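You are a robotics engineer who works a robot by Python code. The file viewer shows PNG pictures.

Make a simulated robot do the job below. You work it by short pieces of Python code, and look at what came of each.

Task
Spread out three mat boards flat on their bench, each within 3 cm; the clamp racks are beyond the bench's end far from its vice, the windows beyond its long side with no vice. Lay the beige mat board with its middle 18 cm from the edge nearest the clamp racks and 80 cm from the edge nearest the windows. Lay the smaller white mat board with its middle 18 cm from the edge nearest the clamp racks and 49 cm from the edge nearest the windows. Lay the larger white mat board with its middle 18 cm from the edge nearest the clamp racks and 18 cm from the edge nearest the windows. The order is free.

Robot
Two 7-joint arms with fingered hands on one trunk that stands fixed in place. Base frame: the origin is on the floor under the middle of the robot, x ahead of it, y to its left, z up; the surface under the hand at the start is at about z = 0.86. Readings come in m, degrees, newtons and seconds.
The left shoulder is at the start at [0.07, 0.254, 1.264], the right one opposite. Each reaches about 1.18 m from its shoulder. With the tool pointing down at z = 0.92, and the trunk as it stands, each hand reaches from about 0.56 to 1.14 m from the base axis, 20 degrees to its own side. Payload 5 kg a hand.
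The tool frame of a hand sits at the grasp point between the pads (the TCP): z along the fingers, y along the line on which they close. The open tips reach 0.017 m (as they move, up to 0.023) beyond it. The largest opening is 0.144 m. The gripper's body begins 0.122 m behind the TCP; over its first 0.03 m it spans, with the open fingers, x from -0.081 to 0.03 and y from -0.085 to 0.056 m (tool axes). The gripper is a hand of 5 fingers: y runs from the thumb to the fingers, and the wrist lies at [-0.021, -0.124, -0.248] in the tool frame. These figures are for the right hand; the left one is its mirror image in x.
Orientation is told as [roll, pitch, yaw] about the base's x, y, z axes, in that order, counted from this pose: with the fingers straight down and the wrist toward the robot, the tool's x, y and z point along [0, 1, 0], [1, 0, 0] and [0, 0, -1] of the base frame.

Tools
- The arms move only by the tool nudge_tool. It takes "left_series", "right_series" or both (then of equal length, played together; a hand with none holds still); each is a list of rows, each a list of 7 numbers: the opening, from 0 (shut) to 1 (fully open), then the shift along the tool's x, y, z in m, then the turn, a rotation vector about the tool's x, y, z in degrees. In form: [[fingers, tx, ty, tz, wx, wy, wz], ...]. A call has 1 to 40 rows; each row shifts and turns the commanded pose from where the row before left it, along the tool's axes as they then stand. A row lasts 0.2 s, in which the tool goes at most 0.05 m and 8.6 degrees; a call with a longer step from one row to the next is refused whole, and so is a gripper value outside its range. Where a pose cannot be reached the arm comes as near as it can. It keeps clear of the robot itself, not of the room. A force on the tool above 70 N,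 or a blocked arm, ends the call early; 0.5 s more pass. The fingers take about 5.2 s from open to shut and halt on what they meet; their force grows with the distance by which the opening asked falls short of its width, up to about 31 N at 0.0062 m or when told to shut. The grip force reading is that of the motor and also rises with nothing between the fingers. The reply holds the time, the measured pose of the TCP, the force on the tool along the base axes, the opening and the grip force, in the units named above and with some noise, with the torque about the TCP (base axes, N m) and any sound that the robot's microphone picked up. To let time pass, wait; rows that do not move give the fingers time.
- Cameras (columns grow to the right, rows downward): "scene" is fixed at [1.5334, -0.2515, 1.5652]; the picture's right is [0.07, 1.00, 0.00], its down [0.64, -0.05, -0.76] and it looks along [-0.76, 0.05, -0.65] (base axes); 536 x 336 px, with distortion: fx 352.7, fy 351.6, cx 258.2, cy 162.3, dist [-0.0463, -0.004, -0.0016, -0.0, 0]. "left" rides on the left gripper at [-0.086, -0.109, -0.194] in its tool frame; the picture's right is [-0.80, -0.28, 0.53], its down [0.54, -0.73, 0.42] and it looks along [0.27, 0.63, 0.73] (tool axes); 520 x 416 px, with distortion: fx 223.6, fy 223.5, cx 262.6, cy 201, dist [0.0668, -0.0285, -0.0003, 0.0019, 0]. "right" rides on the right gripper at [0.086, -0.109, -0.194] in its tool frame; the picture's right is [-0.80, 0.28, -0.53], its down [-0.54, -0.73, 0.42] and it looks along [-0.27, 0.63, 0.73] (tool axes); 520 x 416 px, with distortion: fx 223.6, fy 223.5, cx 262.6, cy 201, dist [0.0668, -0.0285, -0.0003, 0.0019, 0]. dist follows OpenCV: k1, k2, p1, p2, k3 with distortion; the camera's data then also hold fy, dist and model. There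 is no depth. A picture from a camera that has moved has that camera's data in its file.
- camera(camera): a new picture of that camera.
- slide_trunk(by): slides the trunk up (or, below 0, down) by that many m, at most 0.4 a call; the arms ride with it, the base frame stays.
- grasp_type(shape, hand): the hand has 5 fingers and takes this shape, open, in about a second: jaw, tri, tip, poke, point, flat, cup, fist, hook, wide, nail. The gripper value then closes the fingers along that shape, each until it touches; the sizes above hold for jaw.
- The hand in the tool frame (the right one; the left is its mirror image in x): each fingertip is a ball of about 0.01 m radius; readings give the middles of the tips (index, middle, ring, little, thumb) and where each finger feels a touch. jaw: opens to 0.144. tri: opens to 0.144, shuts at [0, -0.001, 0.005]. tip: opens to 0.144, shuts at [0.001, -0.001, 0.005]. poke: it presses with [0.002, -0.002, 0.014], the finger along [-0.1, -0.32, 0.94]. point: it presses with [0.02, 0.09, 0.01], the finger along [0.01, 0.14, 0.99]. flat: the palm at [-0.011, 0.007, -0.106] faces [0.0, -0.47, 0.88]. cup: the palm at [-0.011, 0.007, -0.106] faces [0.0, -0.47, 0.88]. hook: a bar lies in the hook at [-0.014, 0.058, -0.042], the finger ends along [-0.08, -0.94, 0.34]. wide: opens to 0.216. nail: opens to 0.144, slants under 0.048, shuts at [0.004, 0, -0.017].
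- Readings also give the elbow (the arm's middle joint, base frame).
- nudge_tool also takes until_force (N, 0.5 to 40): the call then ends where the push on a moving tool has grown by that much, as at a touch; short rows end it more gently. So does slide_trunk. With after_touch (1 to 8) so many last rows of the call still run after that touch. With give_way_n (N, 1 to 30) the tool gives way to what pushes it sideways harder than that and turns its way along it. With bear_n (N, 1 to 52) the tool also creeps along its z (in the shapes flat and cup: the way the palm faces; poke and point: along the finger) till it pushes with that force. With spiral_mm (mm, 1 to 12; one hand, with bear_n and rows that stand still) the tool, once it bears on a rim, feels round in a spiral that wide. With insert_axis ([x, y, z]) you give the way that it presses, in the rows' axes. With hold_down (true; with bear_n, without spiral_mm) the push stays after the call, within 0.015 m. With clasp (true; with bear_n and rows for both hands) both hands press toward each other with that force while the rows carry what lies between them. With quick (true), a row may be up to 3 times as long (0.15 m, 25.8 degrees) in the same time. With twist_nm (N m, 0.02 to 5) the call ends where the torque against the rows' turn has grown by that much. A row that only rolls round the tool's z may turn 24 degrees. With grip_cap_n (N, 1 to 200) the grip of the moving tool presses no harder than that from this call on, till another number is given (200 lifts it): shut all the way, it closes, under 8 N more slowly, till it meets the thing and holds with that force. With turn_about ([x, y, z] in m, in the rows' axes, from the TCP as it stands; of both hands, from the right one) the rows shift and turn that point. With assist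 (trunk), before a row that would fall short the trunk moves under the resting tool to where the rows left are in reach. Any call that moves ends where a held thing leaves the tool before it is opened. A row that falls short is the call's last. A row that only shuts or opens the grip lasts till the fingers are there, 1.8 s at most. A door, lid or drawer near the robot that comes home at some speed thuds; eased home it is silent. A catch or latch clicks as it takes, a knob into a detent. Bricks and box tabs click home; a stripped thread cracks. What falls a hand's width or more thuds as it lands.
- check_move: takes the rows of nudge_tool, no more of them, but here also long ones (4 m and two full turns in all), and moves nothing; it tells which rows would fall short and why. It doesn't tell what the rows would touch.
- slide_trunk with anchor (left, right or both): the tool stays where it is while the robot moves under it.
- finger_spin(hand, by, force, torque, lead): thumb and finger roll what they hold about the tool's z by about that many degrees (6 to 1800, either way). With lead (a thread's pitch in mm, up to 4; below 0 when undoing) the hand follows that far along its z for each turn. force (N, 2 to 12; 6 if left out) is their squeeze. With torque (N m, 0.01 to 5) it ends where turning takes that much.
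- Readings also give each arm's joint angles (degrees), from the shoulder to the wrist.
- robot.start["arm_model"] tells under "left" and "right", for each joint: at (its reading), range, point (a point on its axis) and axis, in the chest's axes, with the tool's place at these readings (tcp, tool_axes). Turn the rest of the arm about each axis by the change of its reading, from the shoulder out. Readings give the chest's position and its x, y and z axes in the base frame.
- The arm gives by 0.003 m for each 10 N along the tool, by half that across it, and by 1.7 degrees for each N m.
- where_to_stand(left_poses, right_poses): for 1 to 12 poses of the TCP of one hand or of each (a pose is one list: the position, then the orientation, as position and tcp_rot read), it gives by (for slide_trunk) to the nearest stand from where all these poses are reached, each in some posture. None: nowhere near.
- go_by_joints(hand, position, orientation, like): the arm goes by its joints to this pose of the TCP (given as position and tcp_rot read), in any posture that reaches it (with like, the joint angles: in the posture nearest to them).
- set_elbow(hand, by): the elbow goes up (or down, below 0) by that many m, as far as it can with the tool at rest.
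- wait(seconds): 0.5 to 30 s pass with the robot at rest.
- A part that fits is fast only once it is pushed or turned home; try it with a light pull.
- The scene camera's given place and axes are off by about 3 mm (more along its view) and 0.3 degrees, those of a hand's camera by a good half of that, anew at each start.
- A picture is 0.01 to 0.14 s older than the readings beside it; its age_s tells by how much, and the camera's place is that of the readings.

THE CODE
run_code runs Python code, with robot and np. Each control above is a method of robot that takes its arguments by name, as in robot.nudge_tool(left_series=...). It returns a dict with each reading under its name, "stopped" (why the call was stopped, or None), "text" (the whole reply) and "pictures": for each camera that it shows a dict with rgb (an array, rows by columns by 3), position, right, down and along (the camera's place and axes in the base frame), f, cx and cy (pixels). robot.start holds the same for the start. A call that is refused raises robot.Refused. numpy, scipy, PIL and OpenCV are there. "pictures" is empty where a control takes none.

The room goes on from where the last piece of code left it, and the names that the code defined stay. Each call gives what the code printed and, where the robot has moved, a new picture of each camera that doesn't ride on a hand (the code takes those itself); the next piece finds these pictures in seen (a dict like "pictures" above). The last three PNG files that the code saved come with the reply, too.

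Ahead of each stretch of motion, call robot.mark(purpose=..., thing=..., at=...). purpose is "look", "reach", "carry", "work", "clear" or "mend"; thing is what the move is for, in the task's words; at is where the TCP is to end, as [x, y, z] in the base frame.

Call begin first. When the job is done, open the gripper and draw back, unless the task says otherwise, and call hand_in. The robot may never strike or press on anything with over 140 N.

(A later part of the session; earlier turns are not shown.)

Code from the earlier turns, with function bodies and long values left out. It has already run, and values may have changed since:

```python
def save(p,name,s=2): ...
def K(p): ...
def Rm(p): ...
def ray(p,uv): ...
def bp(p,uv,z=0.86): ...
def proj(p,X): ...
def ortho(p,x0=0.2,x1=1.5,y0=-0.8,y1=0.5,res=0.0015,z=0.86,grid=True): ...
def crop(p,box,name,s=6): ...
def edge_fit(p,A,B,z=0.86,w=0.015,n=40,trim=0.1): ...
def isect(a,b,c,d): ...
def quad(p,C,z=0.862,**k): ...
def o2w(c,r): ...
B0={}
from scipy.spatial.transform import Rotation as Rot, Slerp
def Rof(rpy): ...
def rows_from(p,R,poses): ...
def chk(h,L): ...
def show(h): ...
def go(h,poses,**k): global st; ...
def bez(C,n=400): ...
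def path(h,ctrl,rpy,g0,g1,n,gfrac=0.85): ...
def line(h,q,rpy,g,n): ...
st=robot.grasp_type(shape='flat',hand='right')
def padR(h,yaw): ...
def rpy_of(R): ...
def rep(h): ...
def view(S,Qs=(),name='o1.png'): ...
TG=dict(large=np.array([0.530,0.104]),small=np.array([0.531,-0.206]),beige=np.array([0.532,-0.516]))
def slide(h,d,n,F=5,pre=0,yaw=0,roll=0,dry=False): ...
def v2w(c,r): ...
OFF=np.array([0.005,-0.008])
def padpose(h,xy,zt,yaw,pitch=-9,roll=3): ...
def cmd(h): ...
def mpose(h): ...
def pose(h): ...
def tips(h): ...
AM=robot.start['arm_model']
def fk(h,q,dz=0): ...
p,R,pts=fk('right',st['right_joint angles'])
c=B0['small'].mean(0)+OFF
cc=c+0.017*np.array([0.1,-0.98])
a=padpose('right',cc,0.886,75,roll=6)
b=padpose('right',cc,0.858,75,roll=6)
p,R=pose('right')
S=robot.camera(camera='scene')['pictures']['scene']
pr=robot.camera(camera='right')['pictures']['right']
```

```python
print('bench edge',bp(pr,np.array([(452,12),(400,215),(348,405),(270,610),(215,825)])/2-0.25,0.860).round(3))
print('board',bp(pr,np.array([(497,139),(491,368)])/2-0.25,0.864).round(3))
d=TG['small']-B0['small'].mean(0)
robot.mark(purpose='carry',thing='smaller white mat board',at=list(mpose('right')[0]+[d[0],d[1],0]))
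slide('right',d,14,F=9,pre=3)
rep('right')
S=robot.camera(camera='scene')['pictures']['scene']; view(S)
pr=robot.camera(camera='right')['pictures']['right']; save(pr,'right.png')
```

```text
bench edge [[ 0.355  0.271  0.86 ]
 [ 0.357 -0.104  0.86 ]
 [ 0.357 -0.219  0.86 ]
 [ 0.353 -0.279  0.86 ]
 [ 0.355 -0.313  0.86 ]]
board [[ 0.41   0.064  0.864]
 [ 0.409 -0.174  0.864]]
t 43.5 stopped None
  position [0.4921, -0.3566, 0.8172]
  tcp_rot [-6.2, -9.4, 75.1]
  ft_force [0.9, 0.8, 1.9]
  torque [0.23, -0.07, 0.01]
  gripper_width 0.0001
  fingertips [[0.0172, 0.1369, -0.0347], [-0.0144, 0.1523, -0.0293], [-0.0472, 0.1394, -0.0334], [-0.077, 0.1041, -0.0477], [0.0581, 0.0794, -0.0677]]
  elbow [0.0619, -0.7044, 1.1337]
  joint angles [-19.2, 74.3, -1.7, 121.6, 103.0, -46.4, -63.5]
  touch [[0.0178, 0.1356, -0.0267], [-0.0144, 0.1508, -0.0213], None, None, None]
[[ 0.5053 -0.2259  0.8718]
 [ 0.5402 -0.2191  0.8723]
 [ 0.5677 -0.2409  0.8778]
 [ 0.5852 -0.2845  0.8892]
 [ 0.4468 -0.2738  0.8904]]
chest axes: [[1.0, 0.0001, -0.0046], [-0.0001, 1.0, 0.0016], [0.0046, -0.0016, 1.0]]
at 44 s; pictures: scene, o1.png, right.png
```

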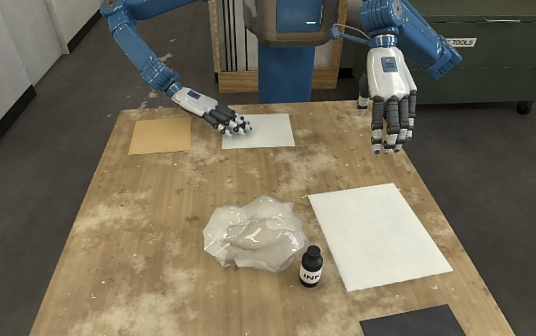

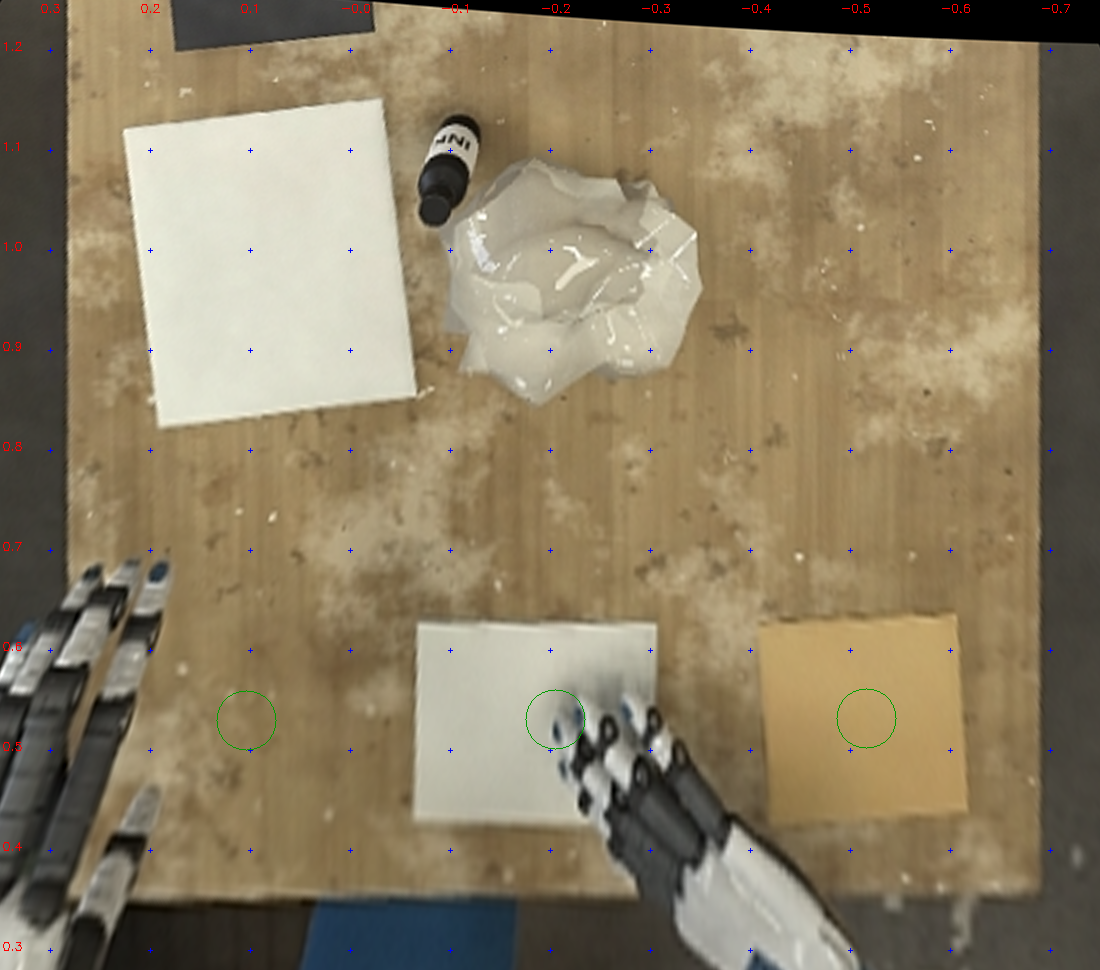

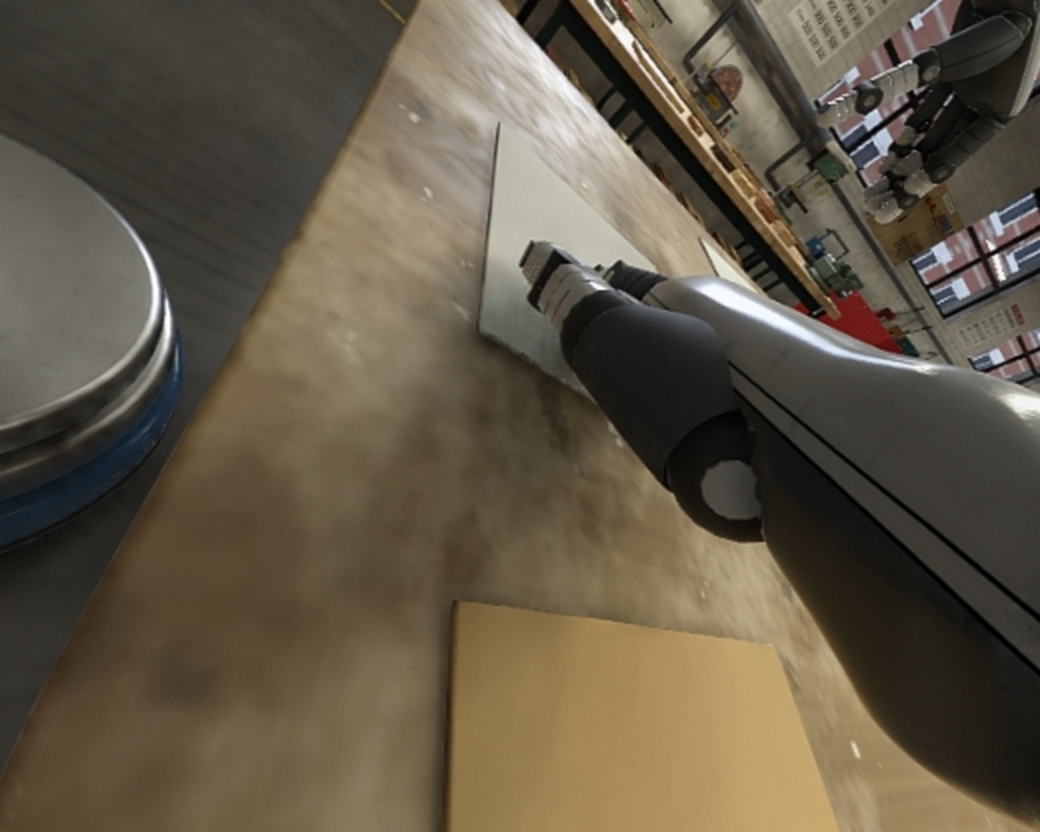

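```python
print('bench edge',bp(pr,np.array([(400,30),(298,235),(160,480),(50,680)])/2-0.25,0.858).round(3))
print('board',bp(pr,np.array([(499,121),(480,331),(455,601),(773,645)])/2-0.25,0.864).round(3))
slide('right',(0.0,-0.022),5,F=10,pre=4)
rep('right')
S=robot.camera(camera='scene')['pictures']['scene']; view(S)
pr=robot.camera(camera='right')['pictures']['right']; save(pr,'right.png')
```

```text
bench edge [[ 0.353 -0.058  0.858]
 [ 0.354 -0.31   0.858]
 [ 0.353 -0.411  0.858]
 [ 0.353 -0.45   0.858]]
board [[ 0.436 -0.074  0.864]
 [ 0.432 -0.311  0.864]
 [ 0.43  -0.426  0.864]
 [ 0.627 -0.415  0.864]]
t 45.7 stopped None
  position [0.4924, -0.3795, 0.8153]
  tcp_rot [-6.2, -10.7, 75.1]
  ft_force [0.5, 2.8, 8.1]
  torque [0.89, -0.25, 0.11]
  gripper_width 0.1365
  fingertips [[0.0164, 0.1366, -0.0351], [-0.0151, 0.1507, -0.0279], [-0.0472, 0.1394, -0.0334], [-0.077, 0.1041, -0.0477], [0.0581, 0.0794, -0.0677]]
  elbow [0.0489, -0.7036, 1.1318]
  joint angles [-24.2, 73.3, 3.9, 119.1, 107.4, -47.9, -69.2]
  touch [[0.0162, 0.1346, -0.0268], [-0.0139, 0.1506, -0.0208], None, None, None]
[[ 0.5059 -0.2506  0.8732]
 [ 0.5407 -0.2448  0.8721]
 [ 0.5677 -0.2651  0.8788]
 [ 0.585  -0.309   0.8894]
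 [ 0.4467 -0.2983  0.89  ]]
chest axes: [[1.0, 0.0, -0.0043], [0.0, 1.0, 0.0014], [0.0043, -0.0014, 1.0]]
at 46 s; pictures: scene, o1.png, right.png
```

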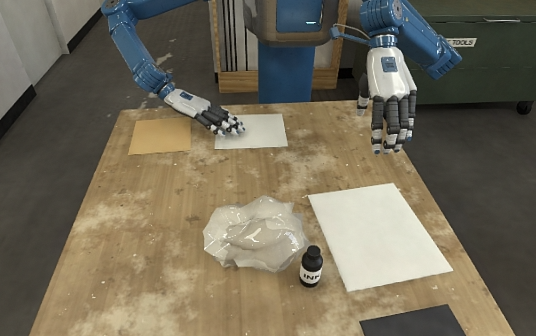

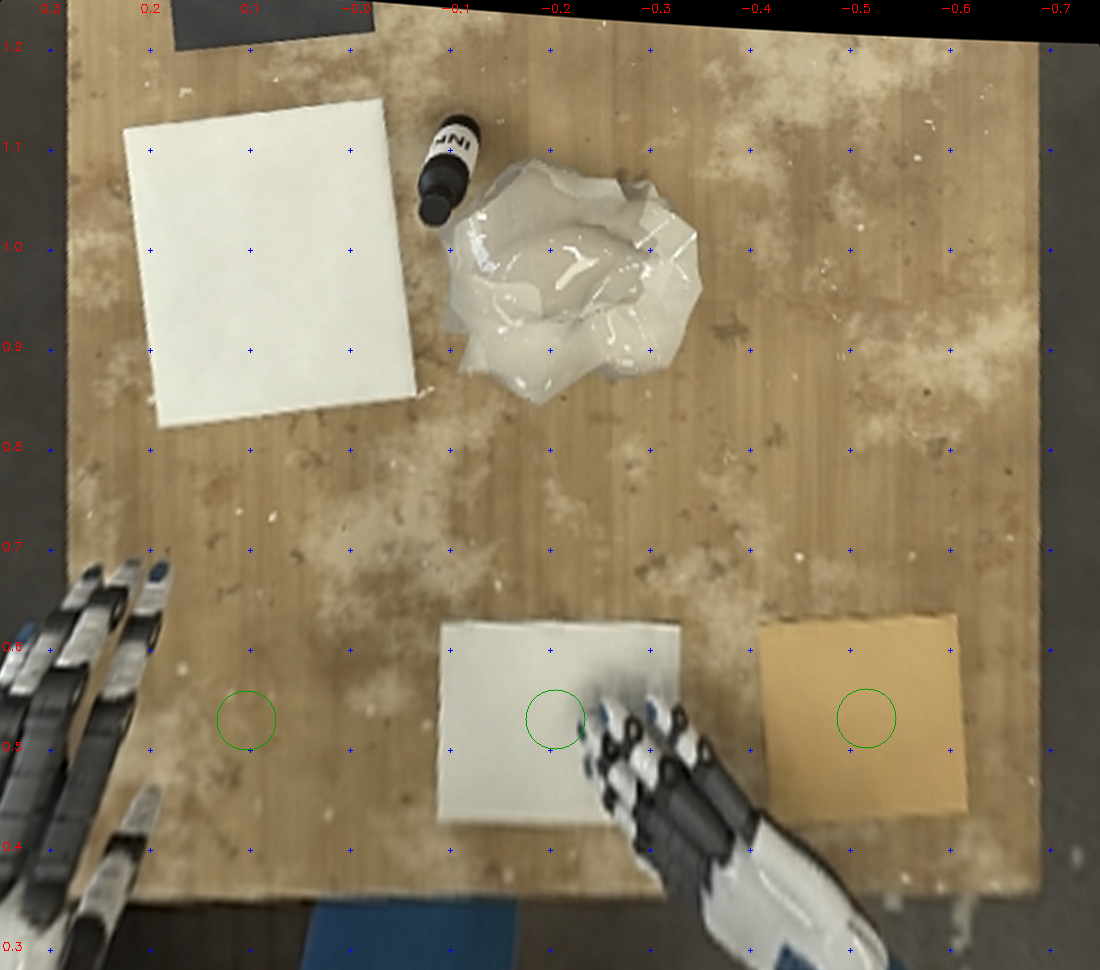

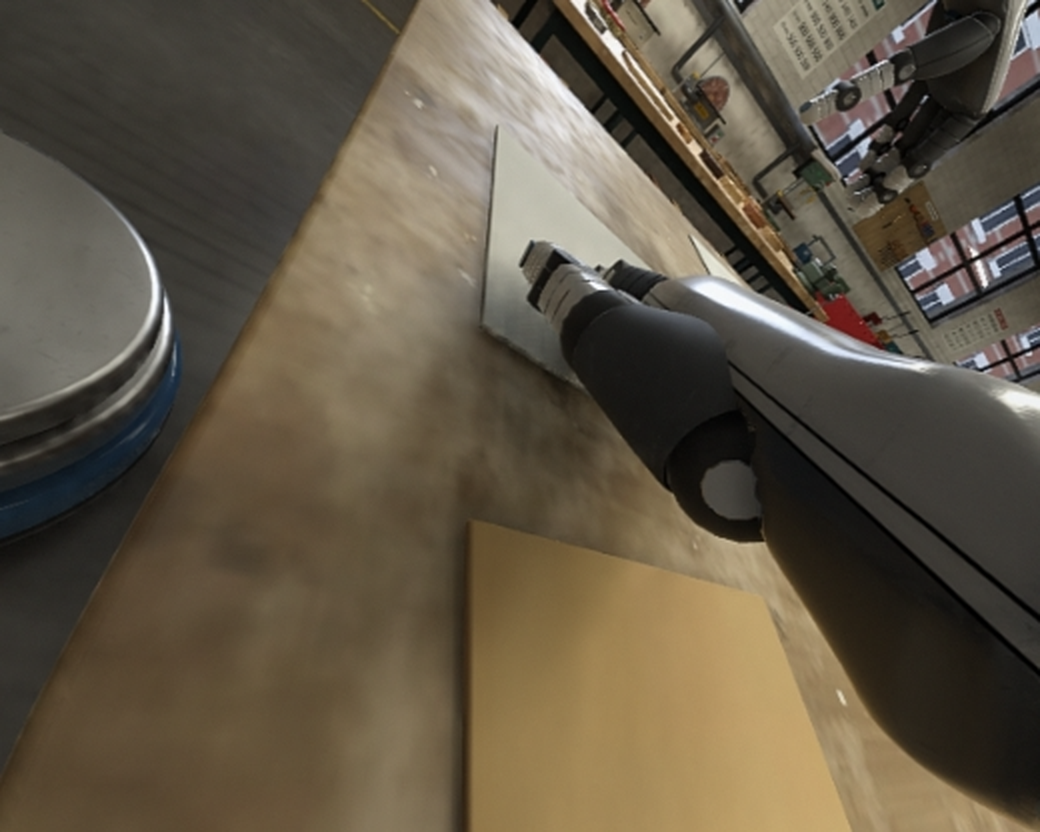

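```python
p,R=pose('right'); e=p+[0.0,-0.08,0.17]
robot.mark(purpose='clear',thing='smaller white mat board',at=list(e))
go('right',path('right',[p+[0,0,0.1],e],rpy_of(R),1,1,8))
show('right')
c=B0['large'].mean(0)+OFF
TG['large']=np.array([0.526,0.104]); d=TG['large']-B0['large'].mean(0)
for yaw in (-45,-55,-65):
    cc=c+[-0.015,0.005]
    a=padpose('left',cc,0.886,yaw,roll=6); b=padpose('left',cc,0.862,yaw,roll=6); e=padpose('left',cc+d+[-0.03,0],0.862,yaw-7,roll=6)
    p,R=pose('left')
    ps=path('left',[a[0]+[0,0,0.1],a[0]],a[1],1,1,14)
    ps2=ps+[(1,b[0],Rof(b[1])),(1,e[0],Rof(e[1]))]
    print(yaw,a,robot.check_move(left_series=rows_from(p,R,ps2))['text'])
    for q in (b,e):
        w=q[0]+Rof(q[1])@[0.021,-0.124,-0.248]; print(w,np.linalg.norm(w-[0.07,0.254,1.264]))
```

```text
t 47.7 stopped None
  position [0.4907, -0.4623, 0.9807]
  tcp_rot [-6.0, -9.4, 75.1]
  ft_force [0.9, 0.5, -0.1]
  torque [-0.01, -0.02, -0.02]
  gripper_width 0.0
  fingertips [[0.0166, 0.1355, -0.0336], [-0.0155, 0.1501, -0.027], [-0.0472, 0.1394, -0.0334], [-0.077, 0.1041, -0.0477], [0.0581, 0.0794, -0.0677]]
  elbow [0.0182, -0.7, 1.1311]
  joint angles [-31.6, 70.1, 37.5, 118.9, 114.0, -72.6, -62.5]
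-45 (array([0.87409469, 0.16431285, 0.83189292]), (6, -9, -45)) left hand would fall short: row 16 (row 16: joint 4 at its end (1 is at the shoulder); short by 0.033 m and 0.0 degrees; the last pose is in reach with the trunk moved by 0.05 m; with assist the robot looks for a place from which the rows are in reach)
left fingertips at the last pose, as now bent (base frame): [[0.437, 0.131, 0.814], [0.457, 0.145, 0.816], [0.474, 0.159, 0.825], [0.485, 0.177, 0.852], [0.344, 0.264, 0.792]]
[0.75640521 0.27487738 1.03426799] 0.7241303533692093
[0.29047393 0.32394422 1.03426799] 0.32600267415420003
-55 (array([0.89075599, 0.18097394, 0.83189292]), (6, -9, -55)) every row is in reach
left fingertips at the last pose, as now bent (base frame): [[0.443, 0.139, 0.814], [0.465, 0.15, 0.816], [0.485, 0.161, 0.824], [0.498, 0.176, 0.852], [0.374, 0.286, 0.791]]
[0.79405381 0.31029532 1.03426799] 0.7617085265986062
[0.33215827 0.35450994 1.03426799] 0.36277541434449845
-65 (array([0.91005735, 0.19448871, 0.83189292]), (6, -9, -65)) every row is in reach
left fingertips at the last pose, as now bent (base frame): [[0.45, 0.146, 0.814], [0.474, 0.153, 0.816], [0.495, 0.16, 0.824], [0.511, 0.173, 0.852], [0.408, 0.303, 0.792]]
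[0.83728071 0.33863756 1.03426799] 0.805394311374514
[0.37851701 0.37737289 1.03426799] 0.4039559511456565
at 48 s; pictures: scene
```

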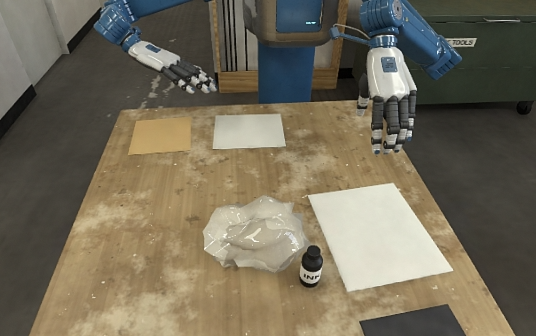

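```python
cc=c+[0.006,0.008]
a=padpose('left',cc,0.888,-60,roll=6)
robot.mark(purpose='reach',thing='larger white mat board',at=list(padpose('left',cc,0.874,-60,roll=6)[0]))
st=robot.grasp_type(shape='flat',hand='left')
go('left',path('left',[a[0]+[0,0,0.1],a[0]],a[1],1,1,13))
rep('left')
S=robot.camera(camera='scene')['pictures']['scene']; view(S)
pl=robot.camera(camera='left')['pictures']['left']; save(pl,'left.png')
```

```text
t 52.3 stopped None
  position [0.9222, 0.1907, 0.8336]
  tcp_rot [6.2, -9.1, -59.9]
  ft_force [0.8, 0.4, 0.4]
  torque [0.02, 0.0, -0.02]
  gripper_width 0.0001
  fingertips [[-0.0178, 0.136, -0.0356], [0.0143, 0.15, -0.0271], [0.0466, 0.139, -0.0337], [0.0767, 0.1042, -0.0471], [-0.0586, 0.0799, -0.0667]]
  elbow [0.4211, 0.4658, 1.0345]
  joint angles [53.3, 29.7, -45.2, 66.4, 78.2, -57.6, -46.3]
  touch None
[[0.9683 0.0683 0.8882]
 [1.004  0.0721 0.8855]
 [1.0249 0.0986 0.8936]
 [1.031  0.1449 0.9045]
 [0.9004 0.0978 0.9055]]
chest axes: [[1.0, 0.0, -0.0047], [0.0, 1.0, 0.0014], [0.0047, -0.0014, 1.0]]
at 52 s; pictures: scene, o1.png, left.png
```

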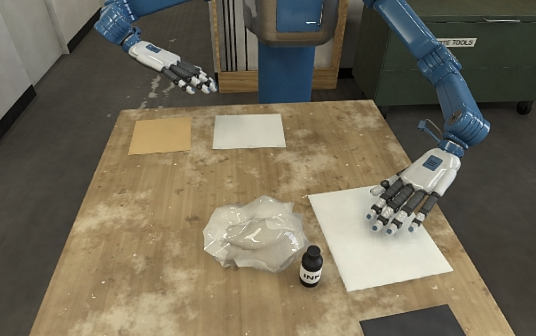

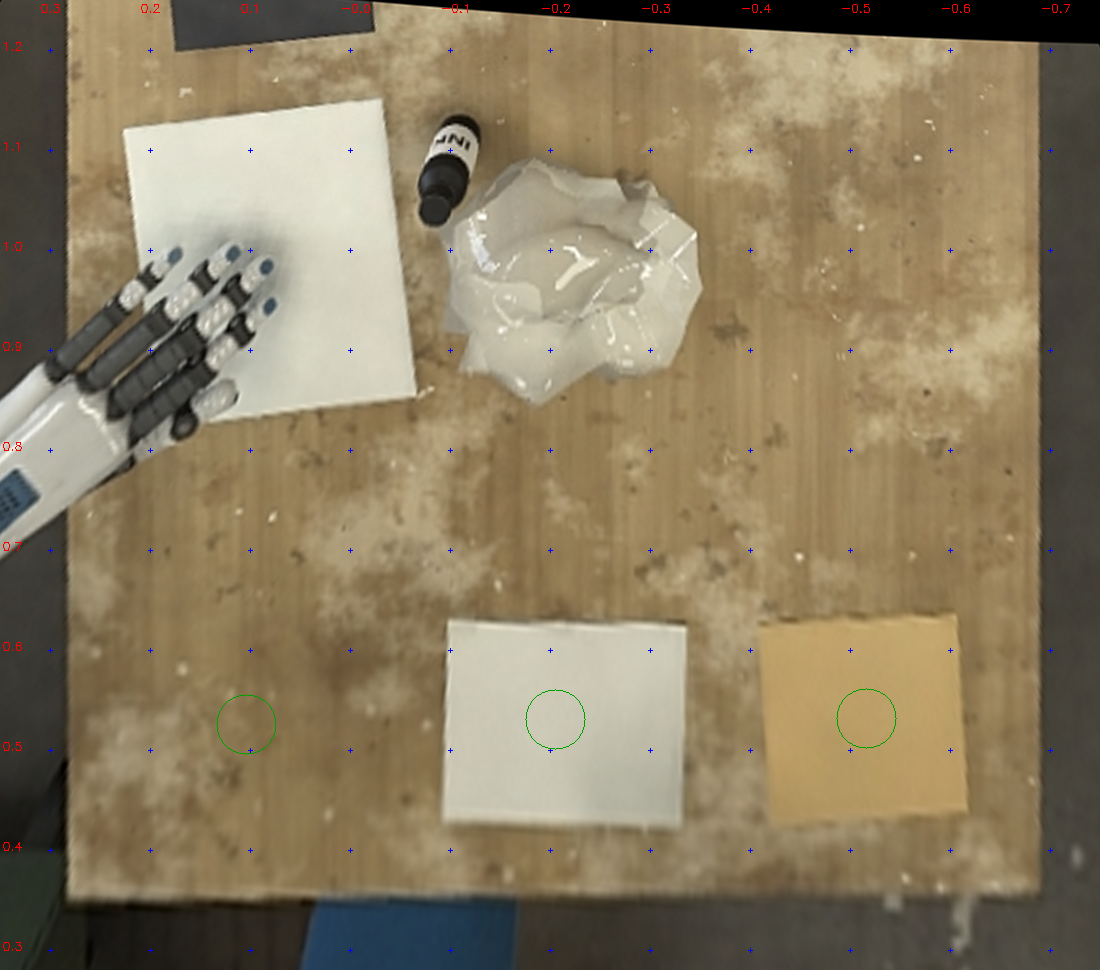

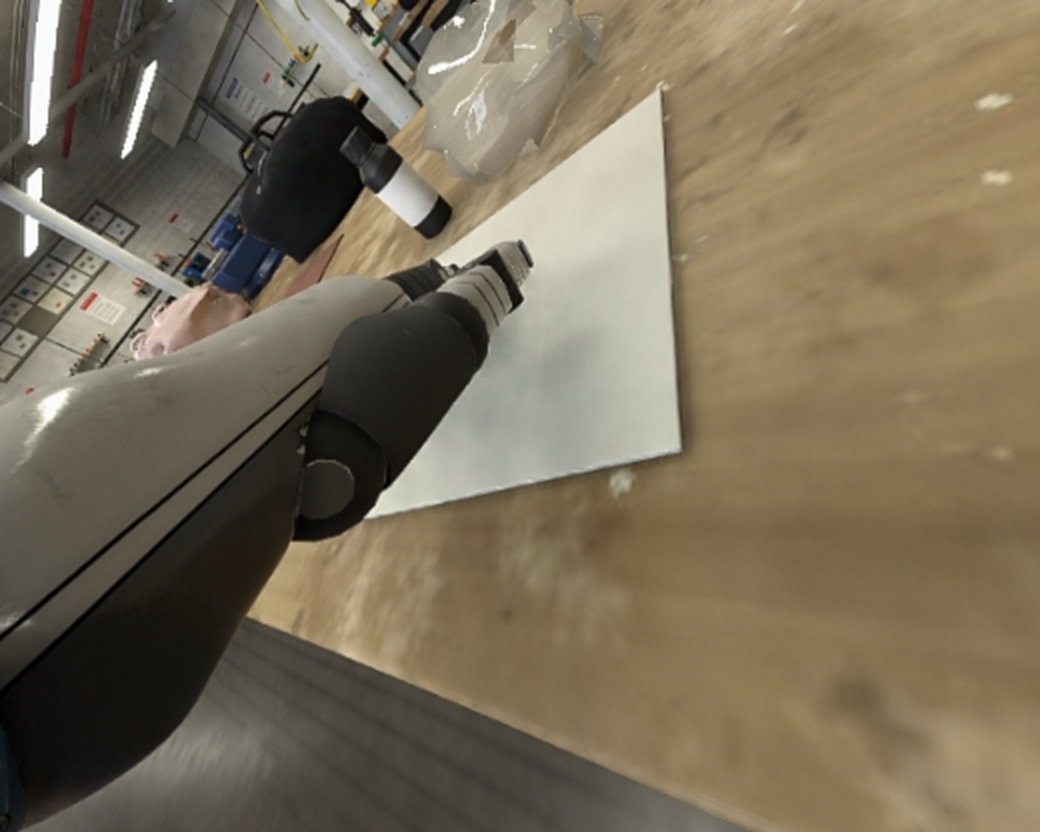

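```python
b=padpose('left',cc,0.858,-60,roll=8)
go('left',line('left',b[0],b[1],1,8),until_force=6)
rep('left')
assert st.get('left_touch') is not None
robot.mark(purpose='carry',thing='larger white mat board',at=list(mpose('left')[0]+[d[0],d[1],0]))
slide('left',d*0.28,12,F=12,pre=4,yaw=-2)
rep('left')
S=robot.camera(camera='scene')['pictures']['scene']; view(S)
pl=robot.camera(camera='left')['pictures']['left']; save(pl,'left.png')
```

```text
t 54.4 stopped stopped in row 8 (left hand): the force on the tool changed by as much as was asked; the commanded pose now lies on the row's line, as far along as the tool got
  position [0.9223, 0.1913, 0.8154]
  tcp_rot [7.9, -10.4, -60.2]
  ft_force [-1.0, 0.7, 3.3]
  torque [-0.42, -0.22, 0.0]
  gripper_width 0.0001
  fingertips [[-0.0156, 0.1365, -0.0348], [0.0151, 0.1511, -0.0276], [0.0466, 0.139, -0.0337], [0.0767, 0.1042, -0.0471], [-0.0586, 0.0799, -0.0667]]
  elbow [0.4122, 0.4607, 1.0235]
  joint angles [51.2, 29.7, -44.5, 66.7, 77.8, -54.7, -48.5]
  touch [[-0.0179, 0.135, -0.0257], [0.014, 0.1484, -0.0183], None, None, None]
[[0.9686 0.0698 0.8718]
 [1.0032 0.0725 0.8716]
 [1.0227 0.0995 0.8796]
 [1.0284 0.1459 0.8905]
 [0.8978 0.0988 0.8869]]
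chest axes: [[1.0, -0.0001, -0.0043], [0.0001, 1.0, 0.0014], [0.0043, -0.0014, 1.0]]
stopped in row 8 (left hand): the force on the tool changed by as much as was asked; the commanded pose now lies on the row's line, as far along as the tool got
t 58.0 stopped None
  position [0.799, 0.2021, 0.8124]
  tcp_rot [7.9, -12.0, -60.9]
  ft_force [4.1, 0.3, 12.0]
  torque [-1.42, -0.5, 0.41]
  gripper_width 0.1363
  fingertips [[-0.0186, 0.1361, -0.0343], [0.0149, 0.1497, -0.0266], [0.0466, 0.139, -0.0337], [0.0767, 0.1042, -0.0471], [-0.0586, 0.0799, -0.0667]]
  elbow [0.3162, 0.5495, 0.9987]
  joint angles [38.5, 42.0, -42.2, 91.6, 74.8, -51.3, -37.4]
  touch [[-0.0192, 0.1338, -0.026], [0.0143, 0.1479, -0.0191], None, None, None]
[[0.8403 0.0802 0.8714]
 [0.877  0.0847 0.8713]
 [0.8974 0.1107 0.8802]
 [0.9035 0.1572 0.89  ]
 [0.7724 0.1117 0.8858]]
chest axes: [[1.0, 0.0, -0.0032], [0.0, 1.0, 0.0012], [0.0032, -0.0012, 1.0]]
at 58 s; pictures: scene, o1.png, left.png
```

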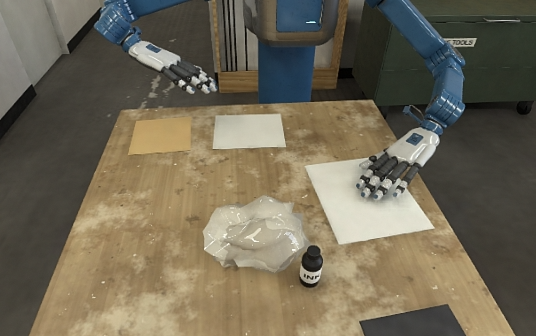

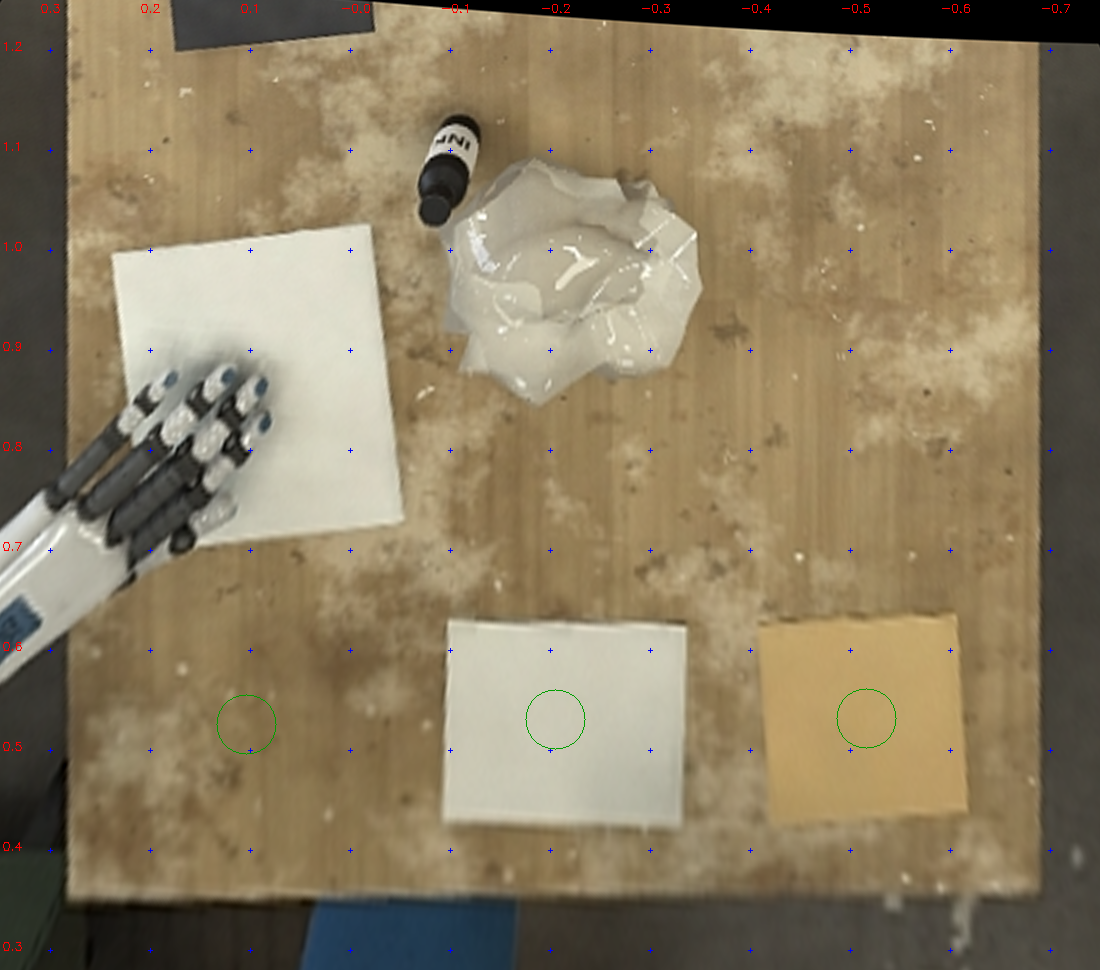

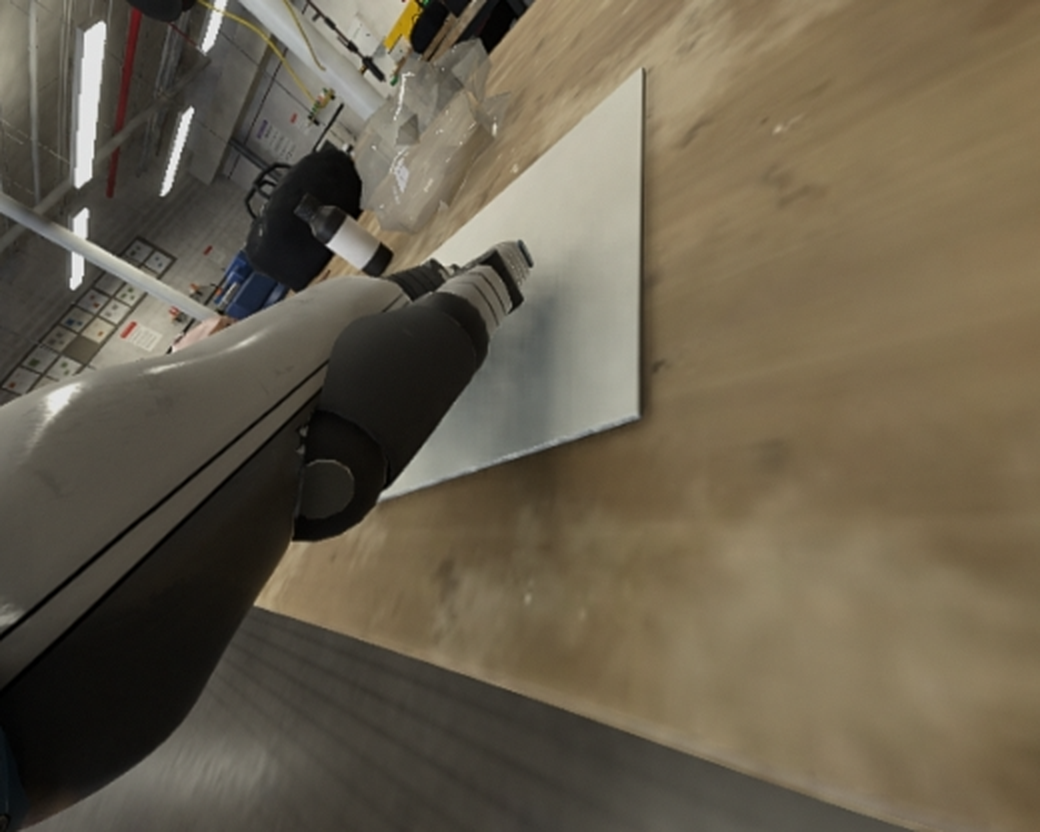

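```python
print('cabinet foot',bp(S,[(523,114)],0.0))
slide('left',(-0.333,0.011),28,F=12,pre=0,yaw=-6)
rep('left')
S=robot.camera(camera='scene')['pictures']['scene']; view(S)
pl=robot.camera(camera='left')['pictures']['left']; save(pl,'left.png')
```

```text
cabinet foot [[-0.7833234   2.16857738  0.        ]]
t 64.1 stopped None
  position [0.479, 0.2191, 0.8102]
  tcp_rot [8.0, -12.1, -67.0]
  ft_force [3.6, 0.4, 12.4]
  torque [-1.61, -0.4, 0.46]
  gripper_width 0.1363
  fingertips [[-0.0172, 0.1363, -0.0348], [0.0149, 0.1515, -0.027], [0.0466, 0.139, -0.0337], [0.0767, 0.1042, -0.0471], [-0.0586, 0.0799, -0.0667]]
  elbow [0.116, 0.6938, 1.115]
  joint angles [7.5, 73.1, -38.2, 133.6, 64.6, -31.8, -20.6]
  touch [[-0.0184, 0.1343, -0.0274], [0.0142, 0.1482, -0.0202], None, None, None]
[[0.5083 0.0941 0.8701]
 [0.5446 0.0926 0.8701]
 [0.567  0.1179 0.8783]
 [0.578  0.1635 0.8881]
 [0.4428 0.1321 0.8836]]
chest axes: [[1.0, 0.0, -0.0022], [0.0, 1.0, 0.0008], [0.0022, -0.0008, 1.0]]
at 64 s; pictures: scene, o1.png, left.png
```

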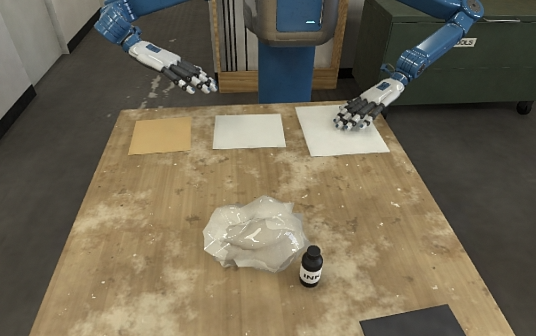

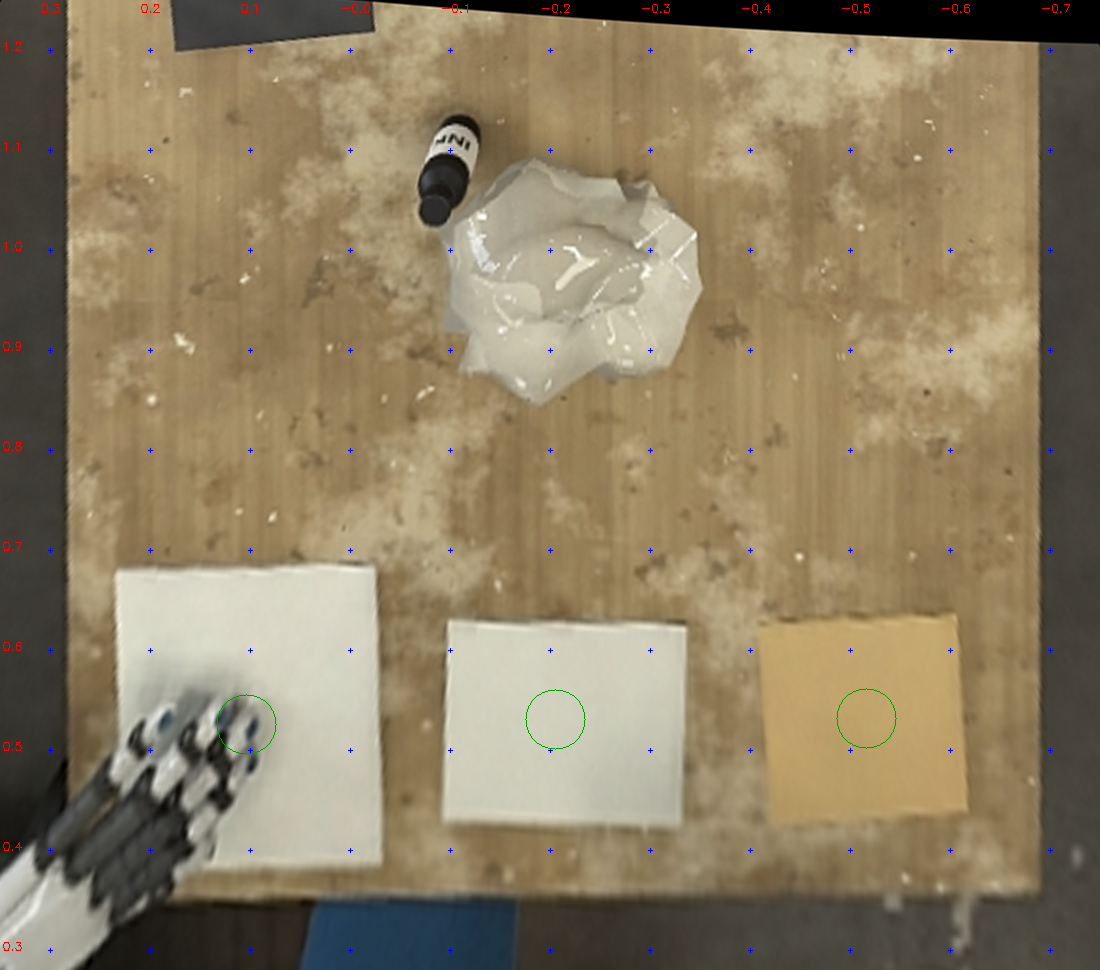

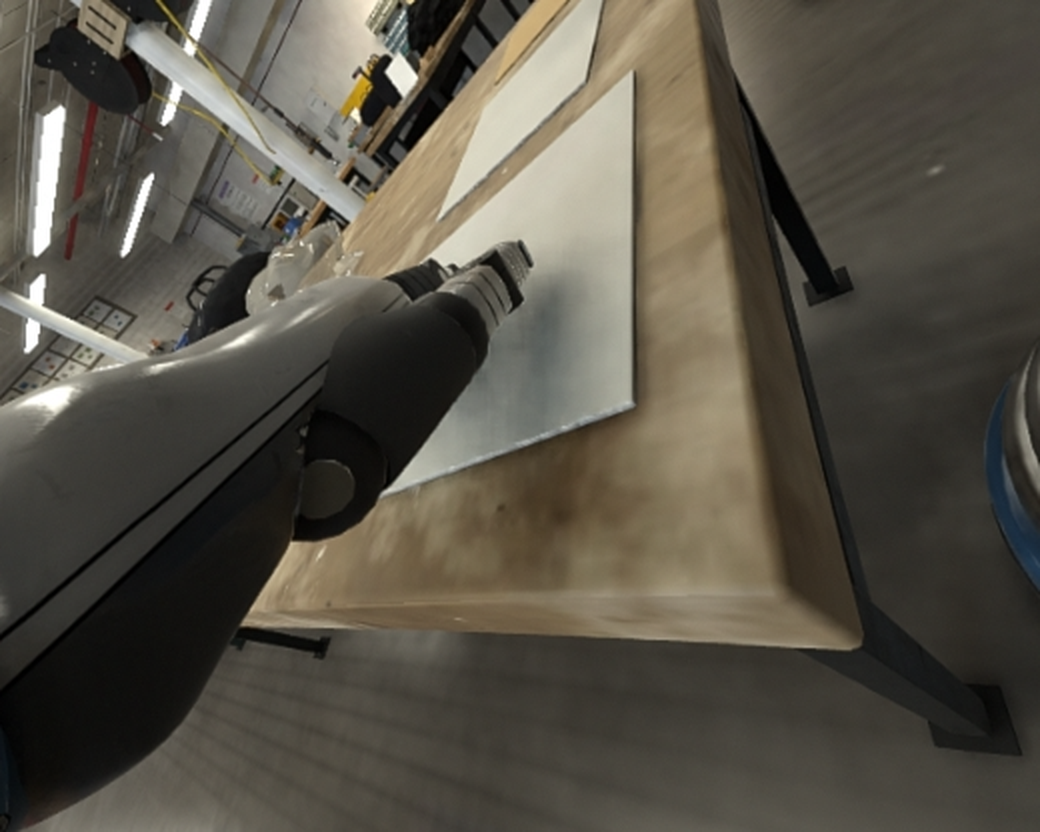

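```python
print('bench corner',bp(pl,np.array([(782,592)])/2-0.25,0.859).round(3),'board',bp(pl,np.array([(633,402),(633,70)])/2-0.25,0.863).round(3))
p,R=pose('left'); e=p+[0.02,0.08,0.18]
robot.mark(purpose='clear',thing='larger white mat board',at=list(e))
ps=path('left',[p+[0,0,0.08],p+[0,0,0.14],e],rpy_of(R),1,1,9)
r=robot.check_move(left_series=rows_from(p,R,ps)); print(r['text']); assert 'every row is in reach' in r['text']
go('left',ps); rep('left')
S=robot.camera(camera='scene')['pictures']['scene']
Qs={}
for n,C in dict(large=[(115,571),(375,565),(383,863),(123,869)],small=[(448,620),(687,626),(682,828),(442,822)],beige=[(758,624),(956,613),(968,810),(770,822)]).items():
    Qs[n]=quad(S,[v2w(*c) for c in C],z=0.863)
ne=edge_fit(S,(0.35,0.27),(0.355,-0.68)); le=edge_fit(S,(0.4,0.284),(1.25,0.285)); print(ne,le)
for n,Q in Qs.items():
    m=Q.mean(0); dist=lambda E: abs(np.linalg.det([E[1]-E[0],m-E[0]]))/np.linalg.norm(E[1]-E[0])
    print(n,m.round(3),'from near edge %.3f, from window edge %.3f'%(dist(ne),dist(le)),np.linalg.norm(Q-np.roll(Q,1,0),axis=1).round(3))
view(S,Qs.values())
pl=robot.camera(camera='left')['pictures']['left']; save(pl,'left.png')
```

```text
bench corner [[0.354 0.279 0.859]] board [[ 0.388  0.221  0.863]
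 [ 0.395 -0.042  0.863]]
every row is in reach
left fingertips at the last pose, as now bent (base frame): [[0.524, 0.172, 1.037], [0.561, 0.17, 1.036], [0.583, 0.194, 1.045], [0.596, 0.24, 1.057], [0.461, 0.211, 1.054]]
t 67.0 stopped None
  position [0.497, 0.3011, 0.9829]
  tcp_rot [8.1, -9.0, -67.9]
  ft_force [0.5, -0.1, 0.1]
  torque [-0.04, -0.01, 0.02]
  gripper_width 0.0
  fingertips [[-0.0172, 0.1369, -0.0348], [0.0153, 0.1501, -0.0272], [0.0466, 0.139, -0.0337], [0.0767, 0.1042, -0.0471], [-0.0586, 0.0799, -0.0667]]
  elbow [0.0959, 0.7223, 1.2924]
  joint angles [18.2, 94.0, -28.9, 136.2, 102.6, -35.3, -35.4]
  touch None
[[0.5257 0.1722 1.036 ]
 [0.5615 0.1722 1.0351]
 [0.5846 0.1953 1.0441]
 [0.5965 0.2401 1.0559]
 [0.4608 0.211  1.0525]]
chest axes: [[1.0, 0.0, -0.0027], [0.0, 1.0, 0.0004], [0.0027, -0.0004, 1.0]]
(array([0.34791636, 0.26998903]), array([ 0.35418394, -0.6800043 ]), np.float64(0.0017635995703720818), np.float64(0.975)) (array([0.4       , 0.28399665]), array([1.25000047, 0.28460335]), np.float64(0.00031831963828842663), np.float64(1.0))
large [0.527 0.105] from near edge 0.178, from window edge 0.179 [0.303 0.26  0.297 0.261]
small [ 0.528 -0.214] from near edge 0.177, from window edge 0.498 [0.199 0.239 0.203 0.239]
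beige [ 0.533 -0.513] from near edge 0.180, from window edge 0.797 [0.201 0.198 0.197 0.198]
at 67 s; pictures: scene, o1.png, left.png
```

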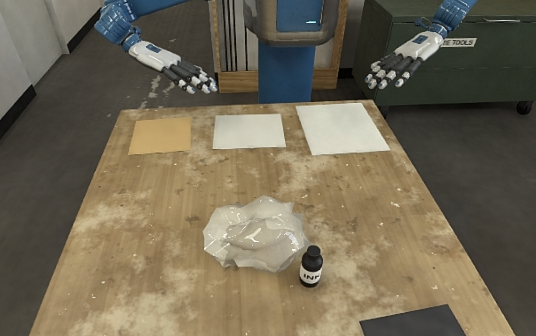

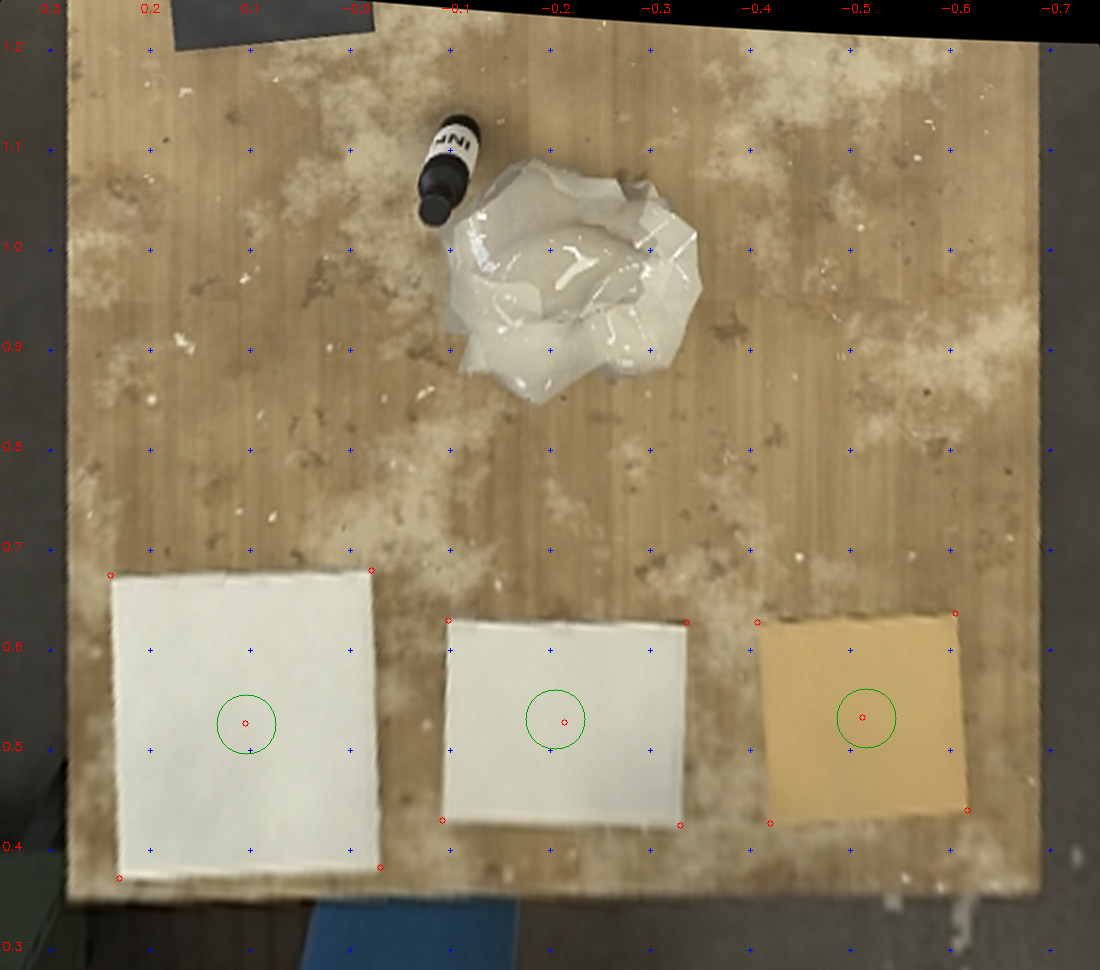

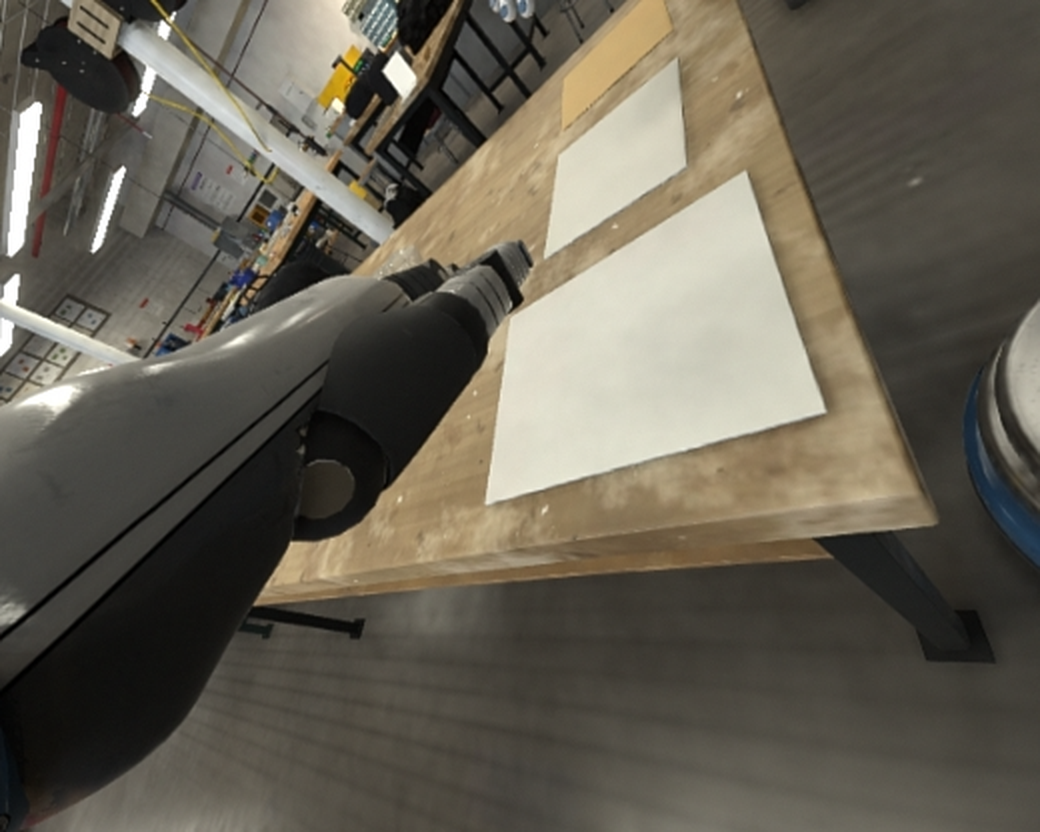

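Request:
hand_in()

```text
Handed in.
```

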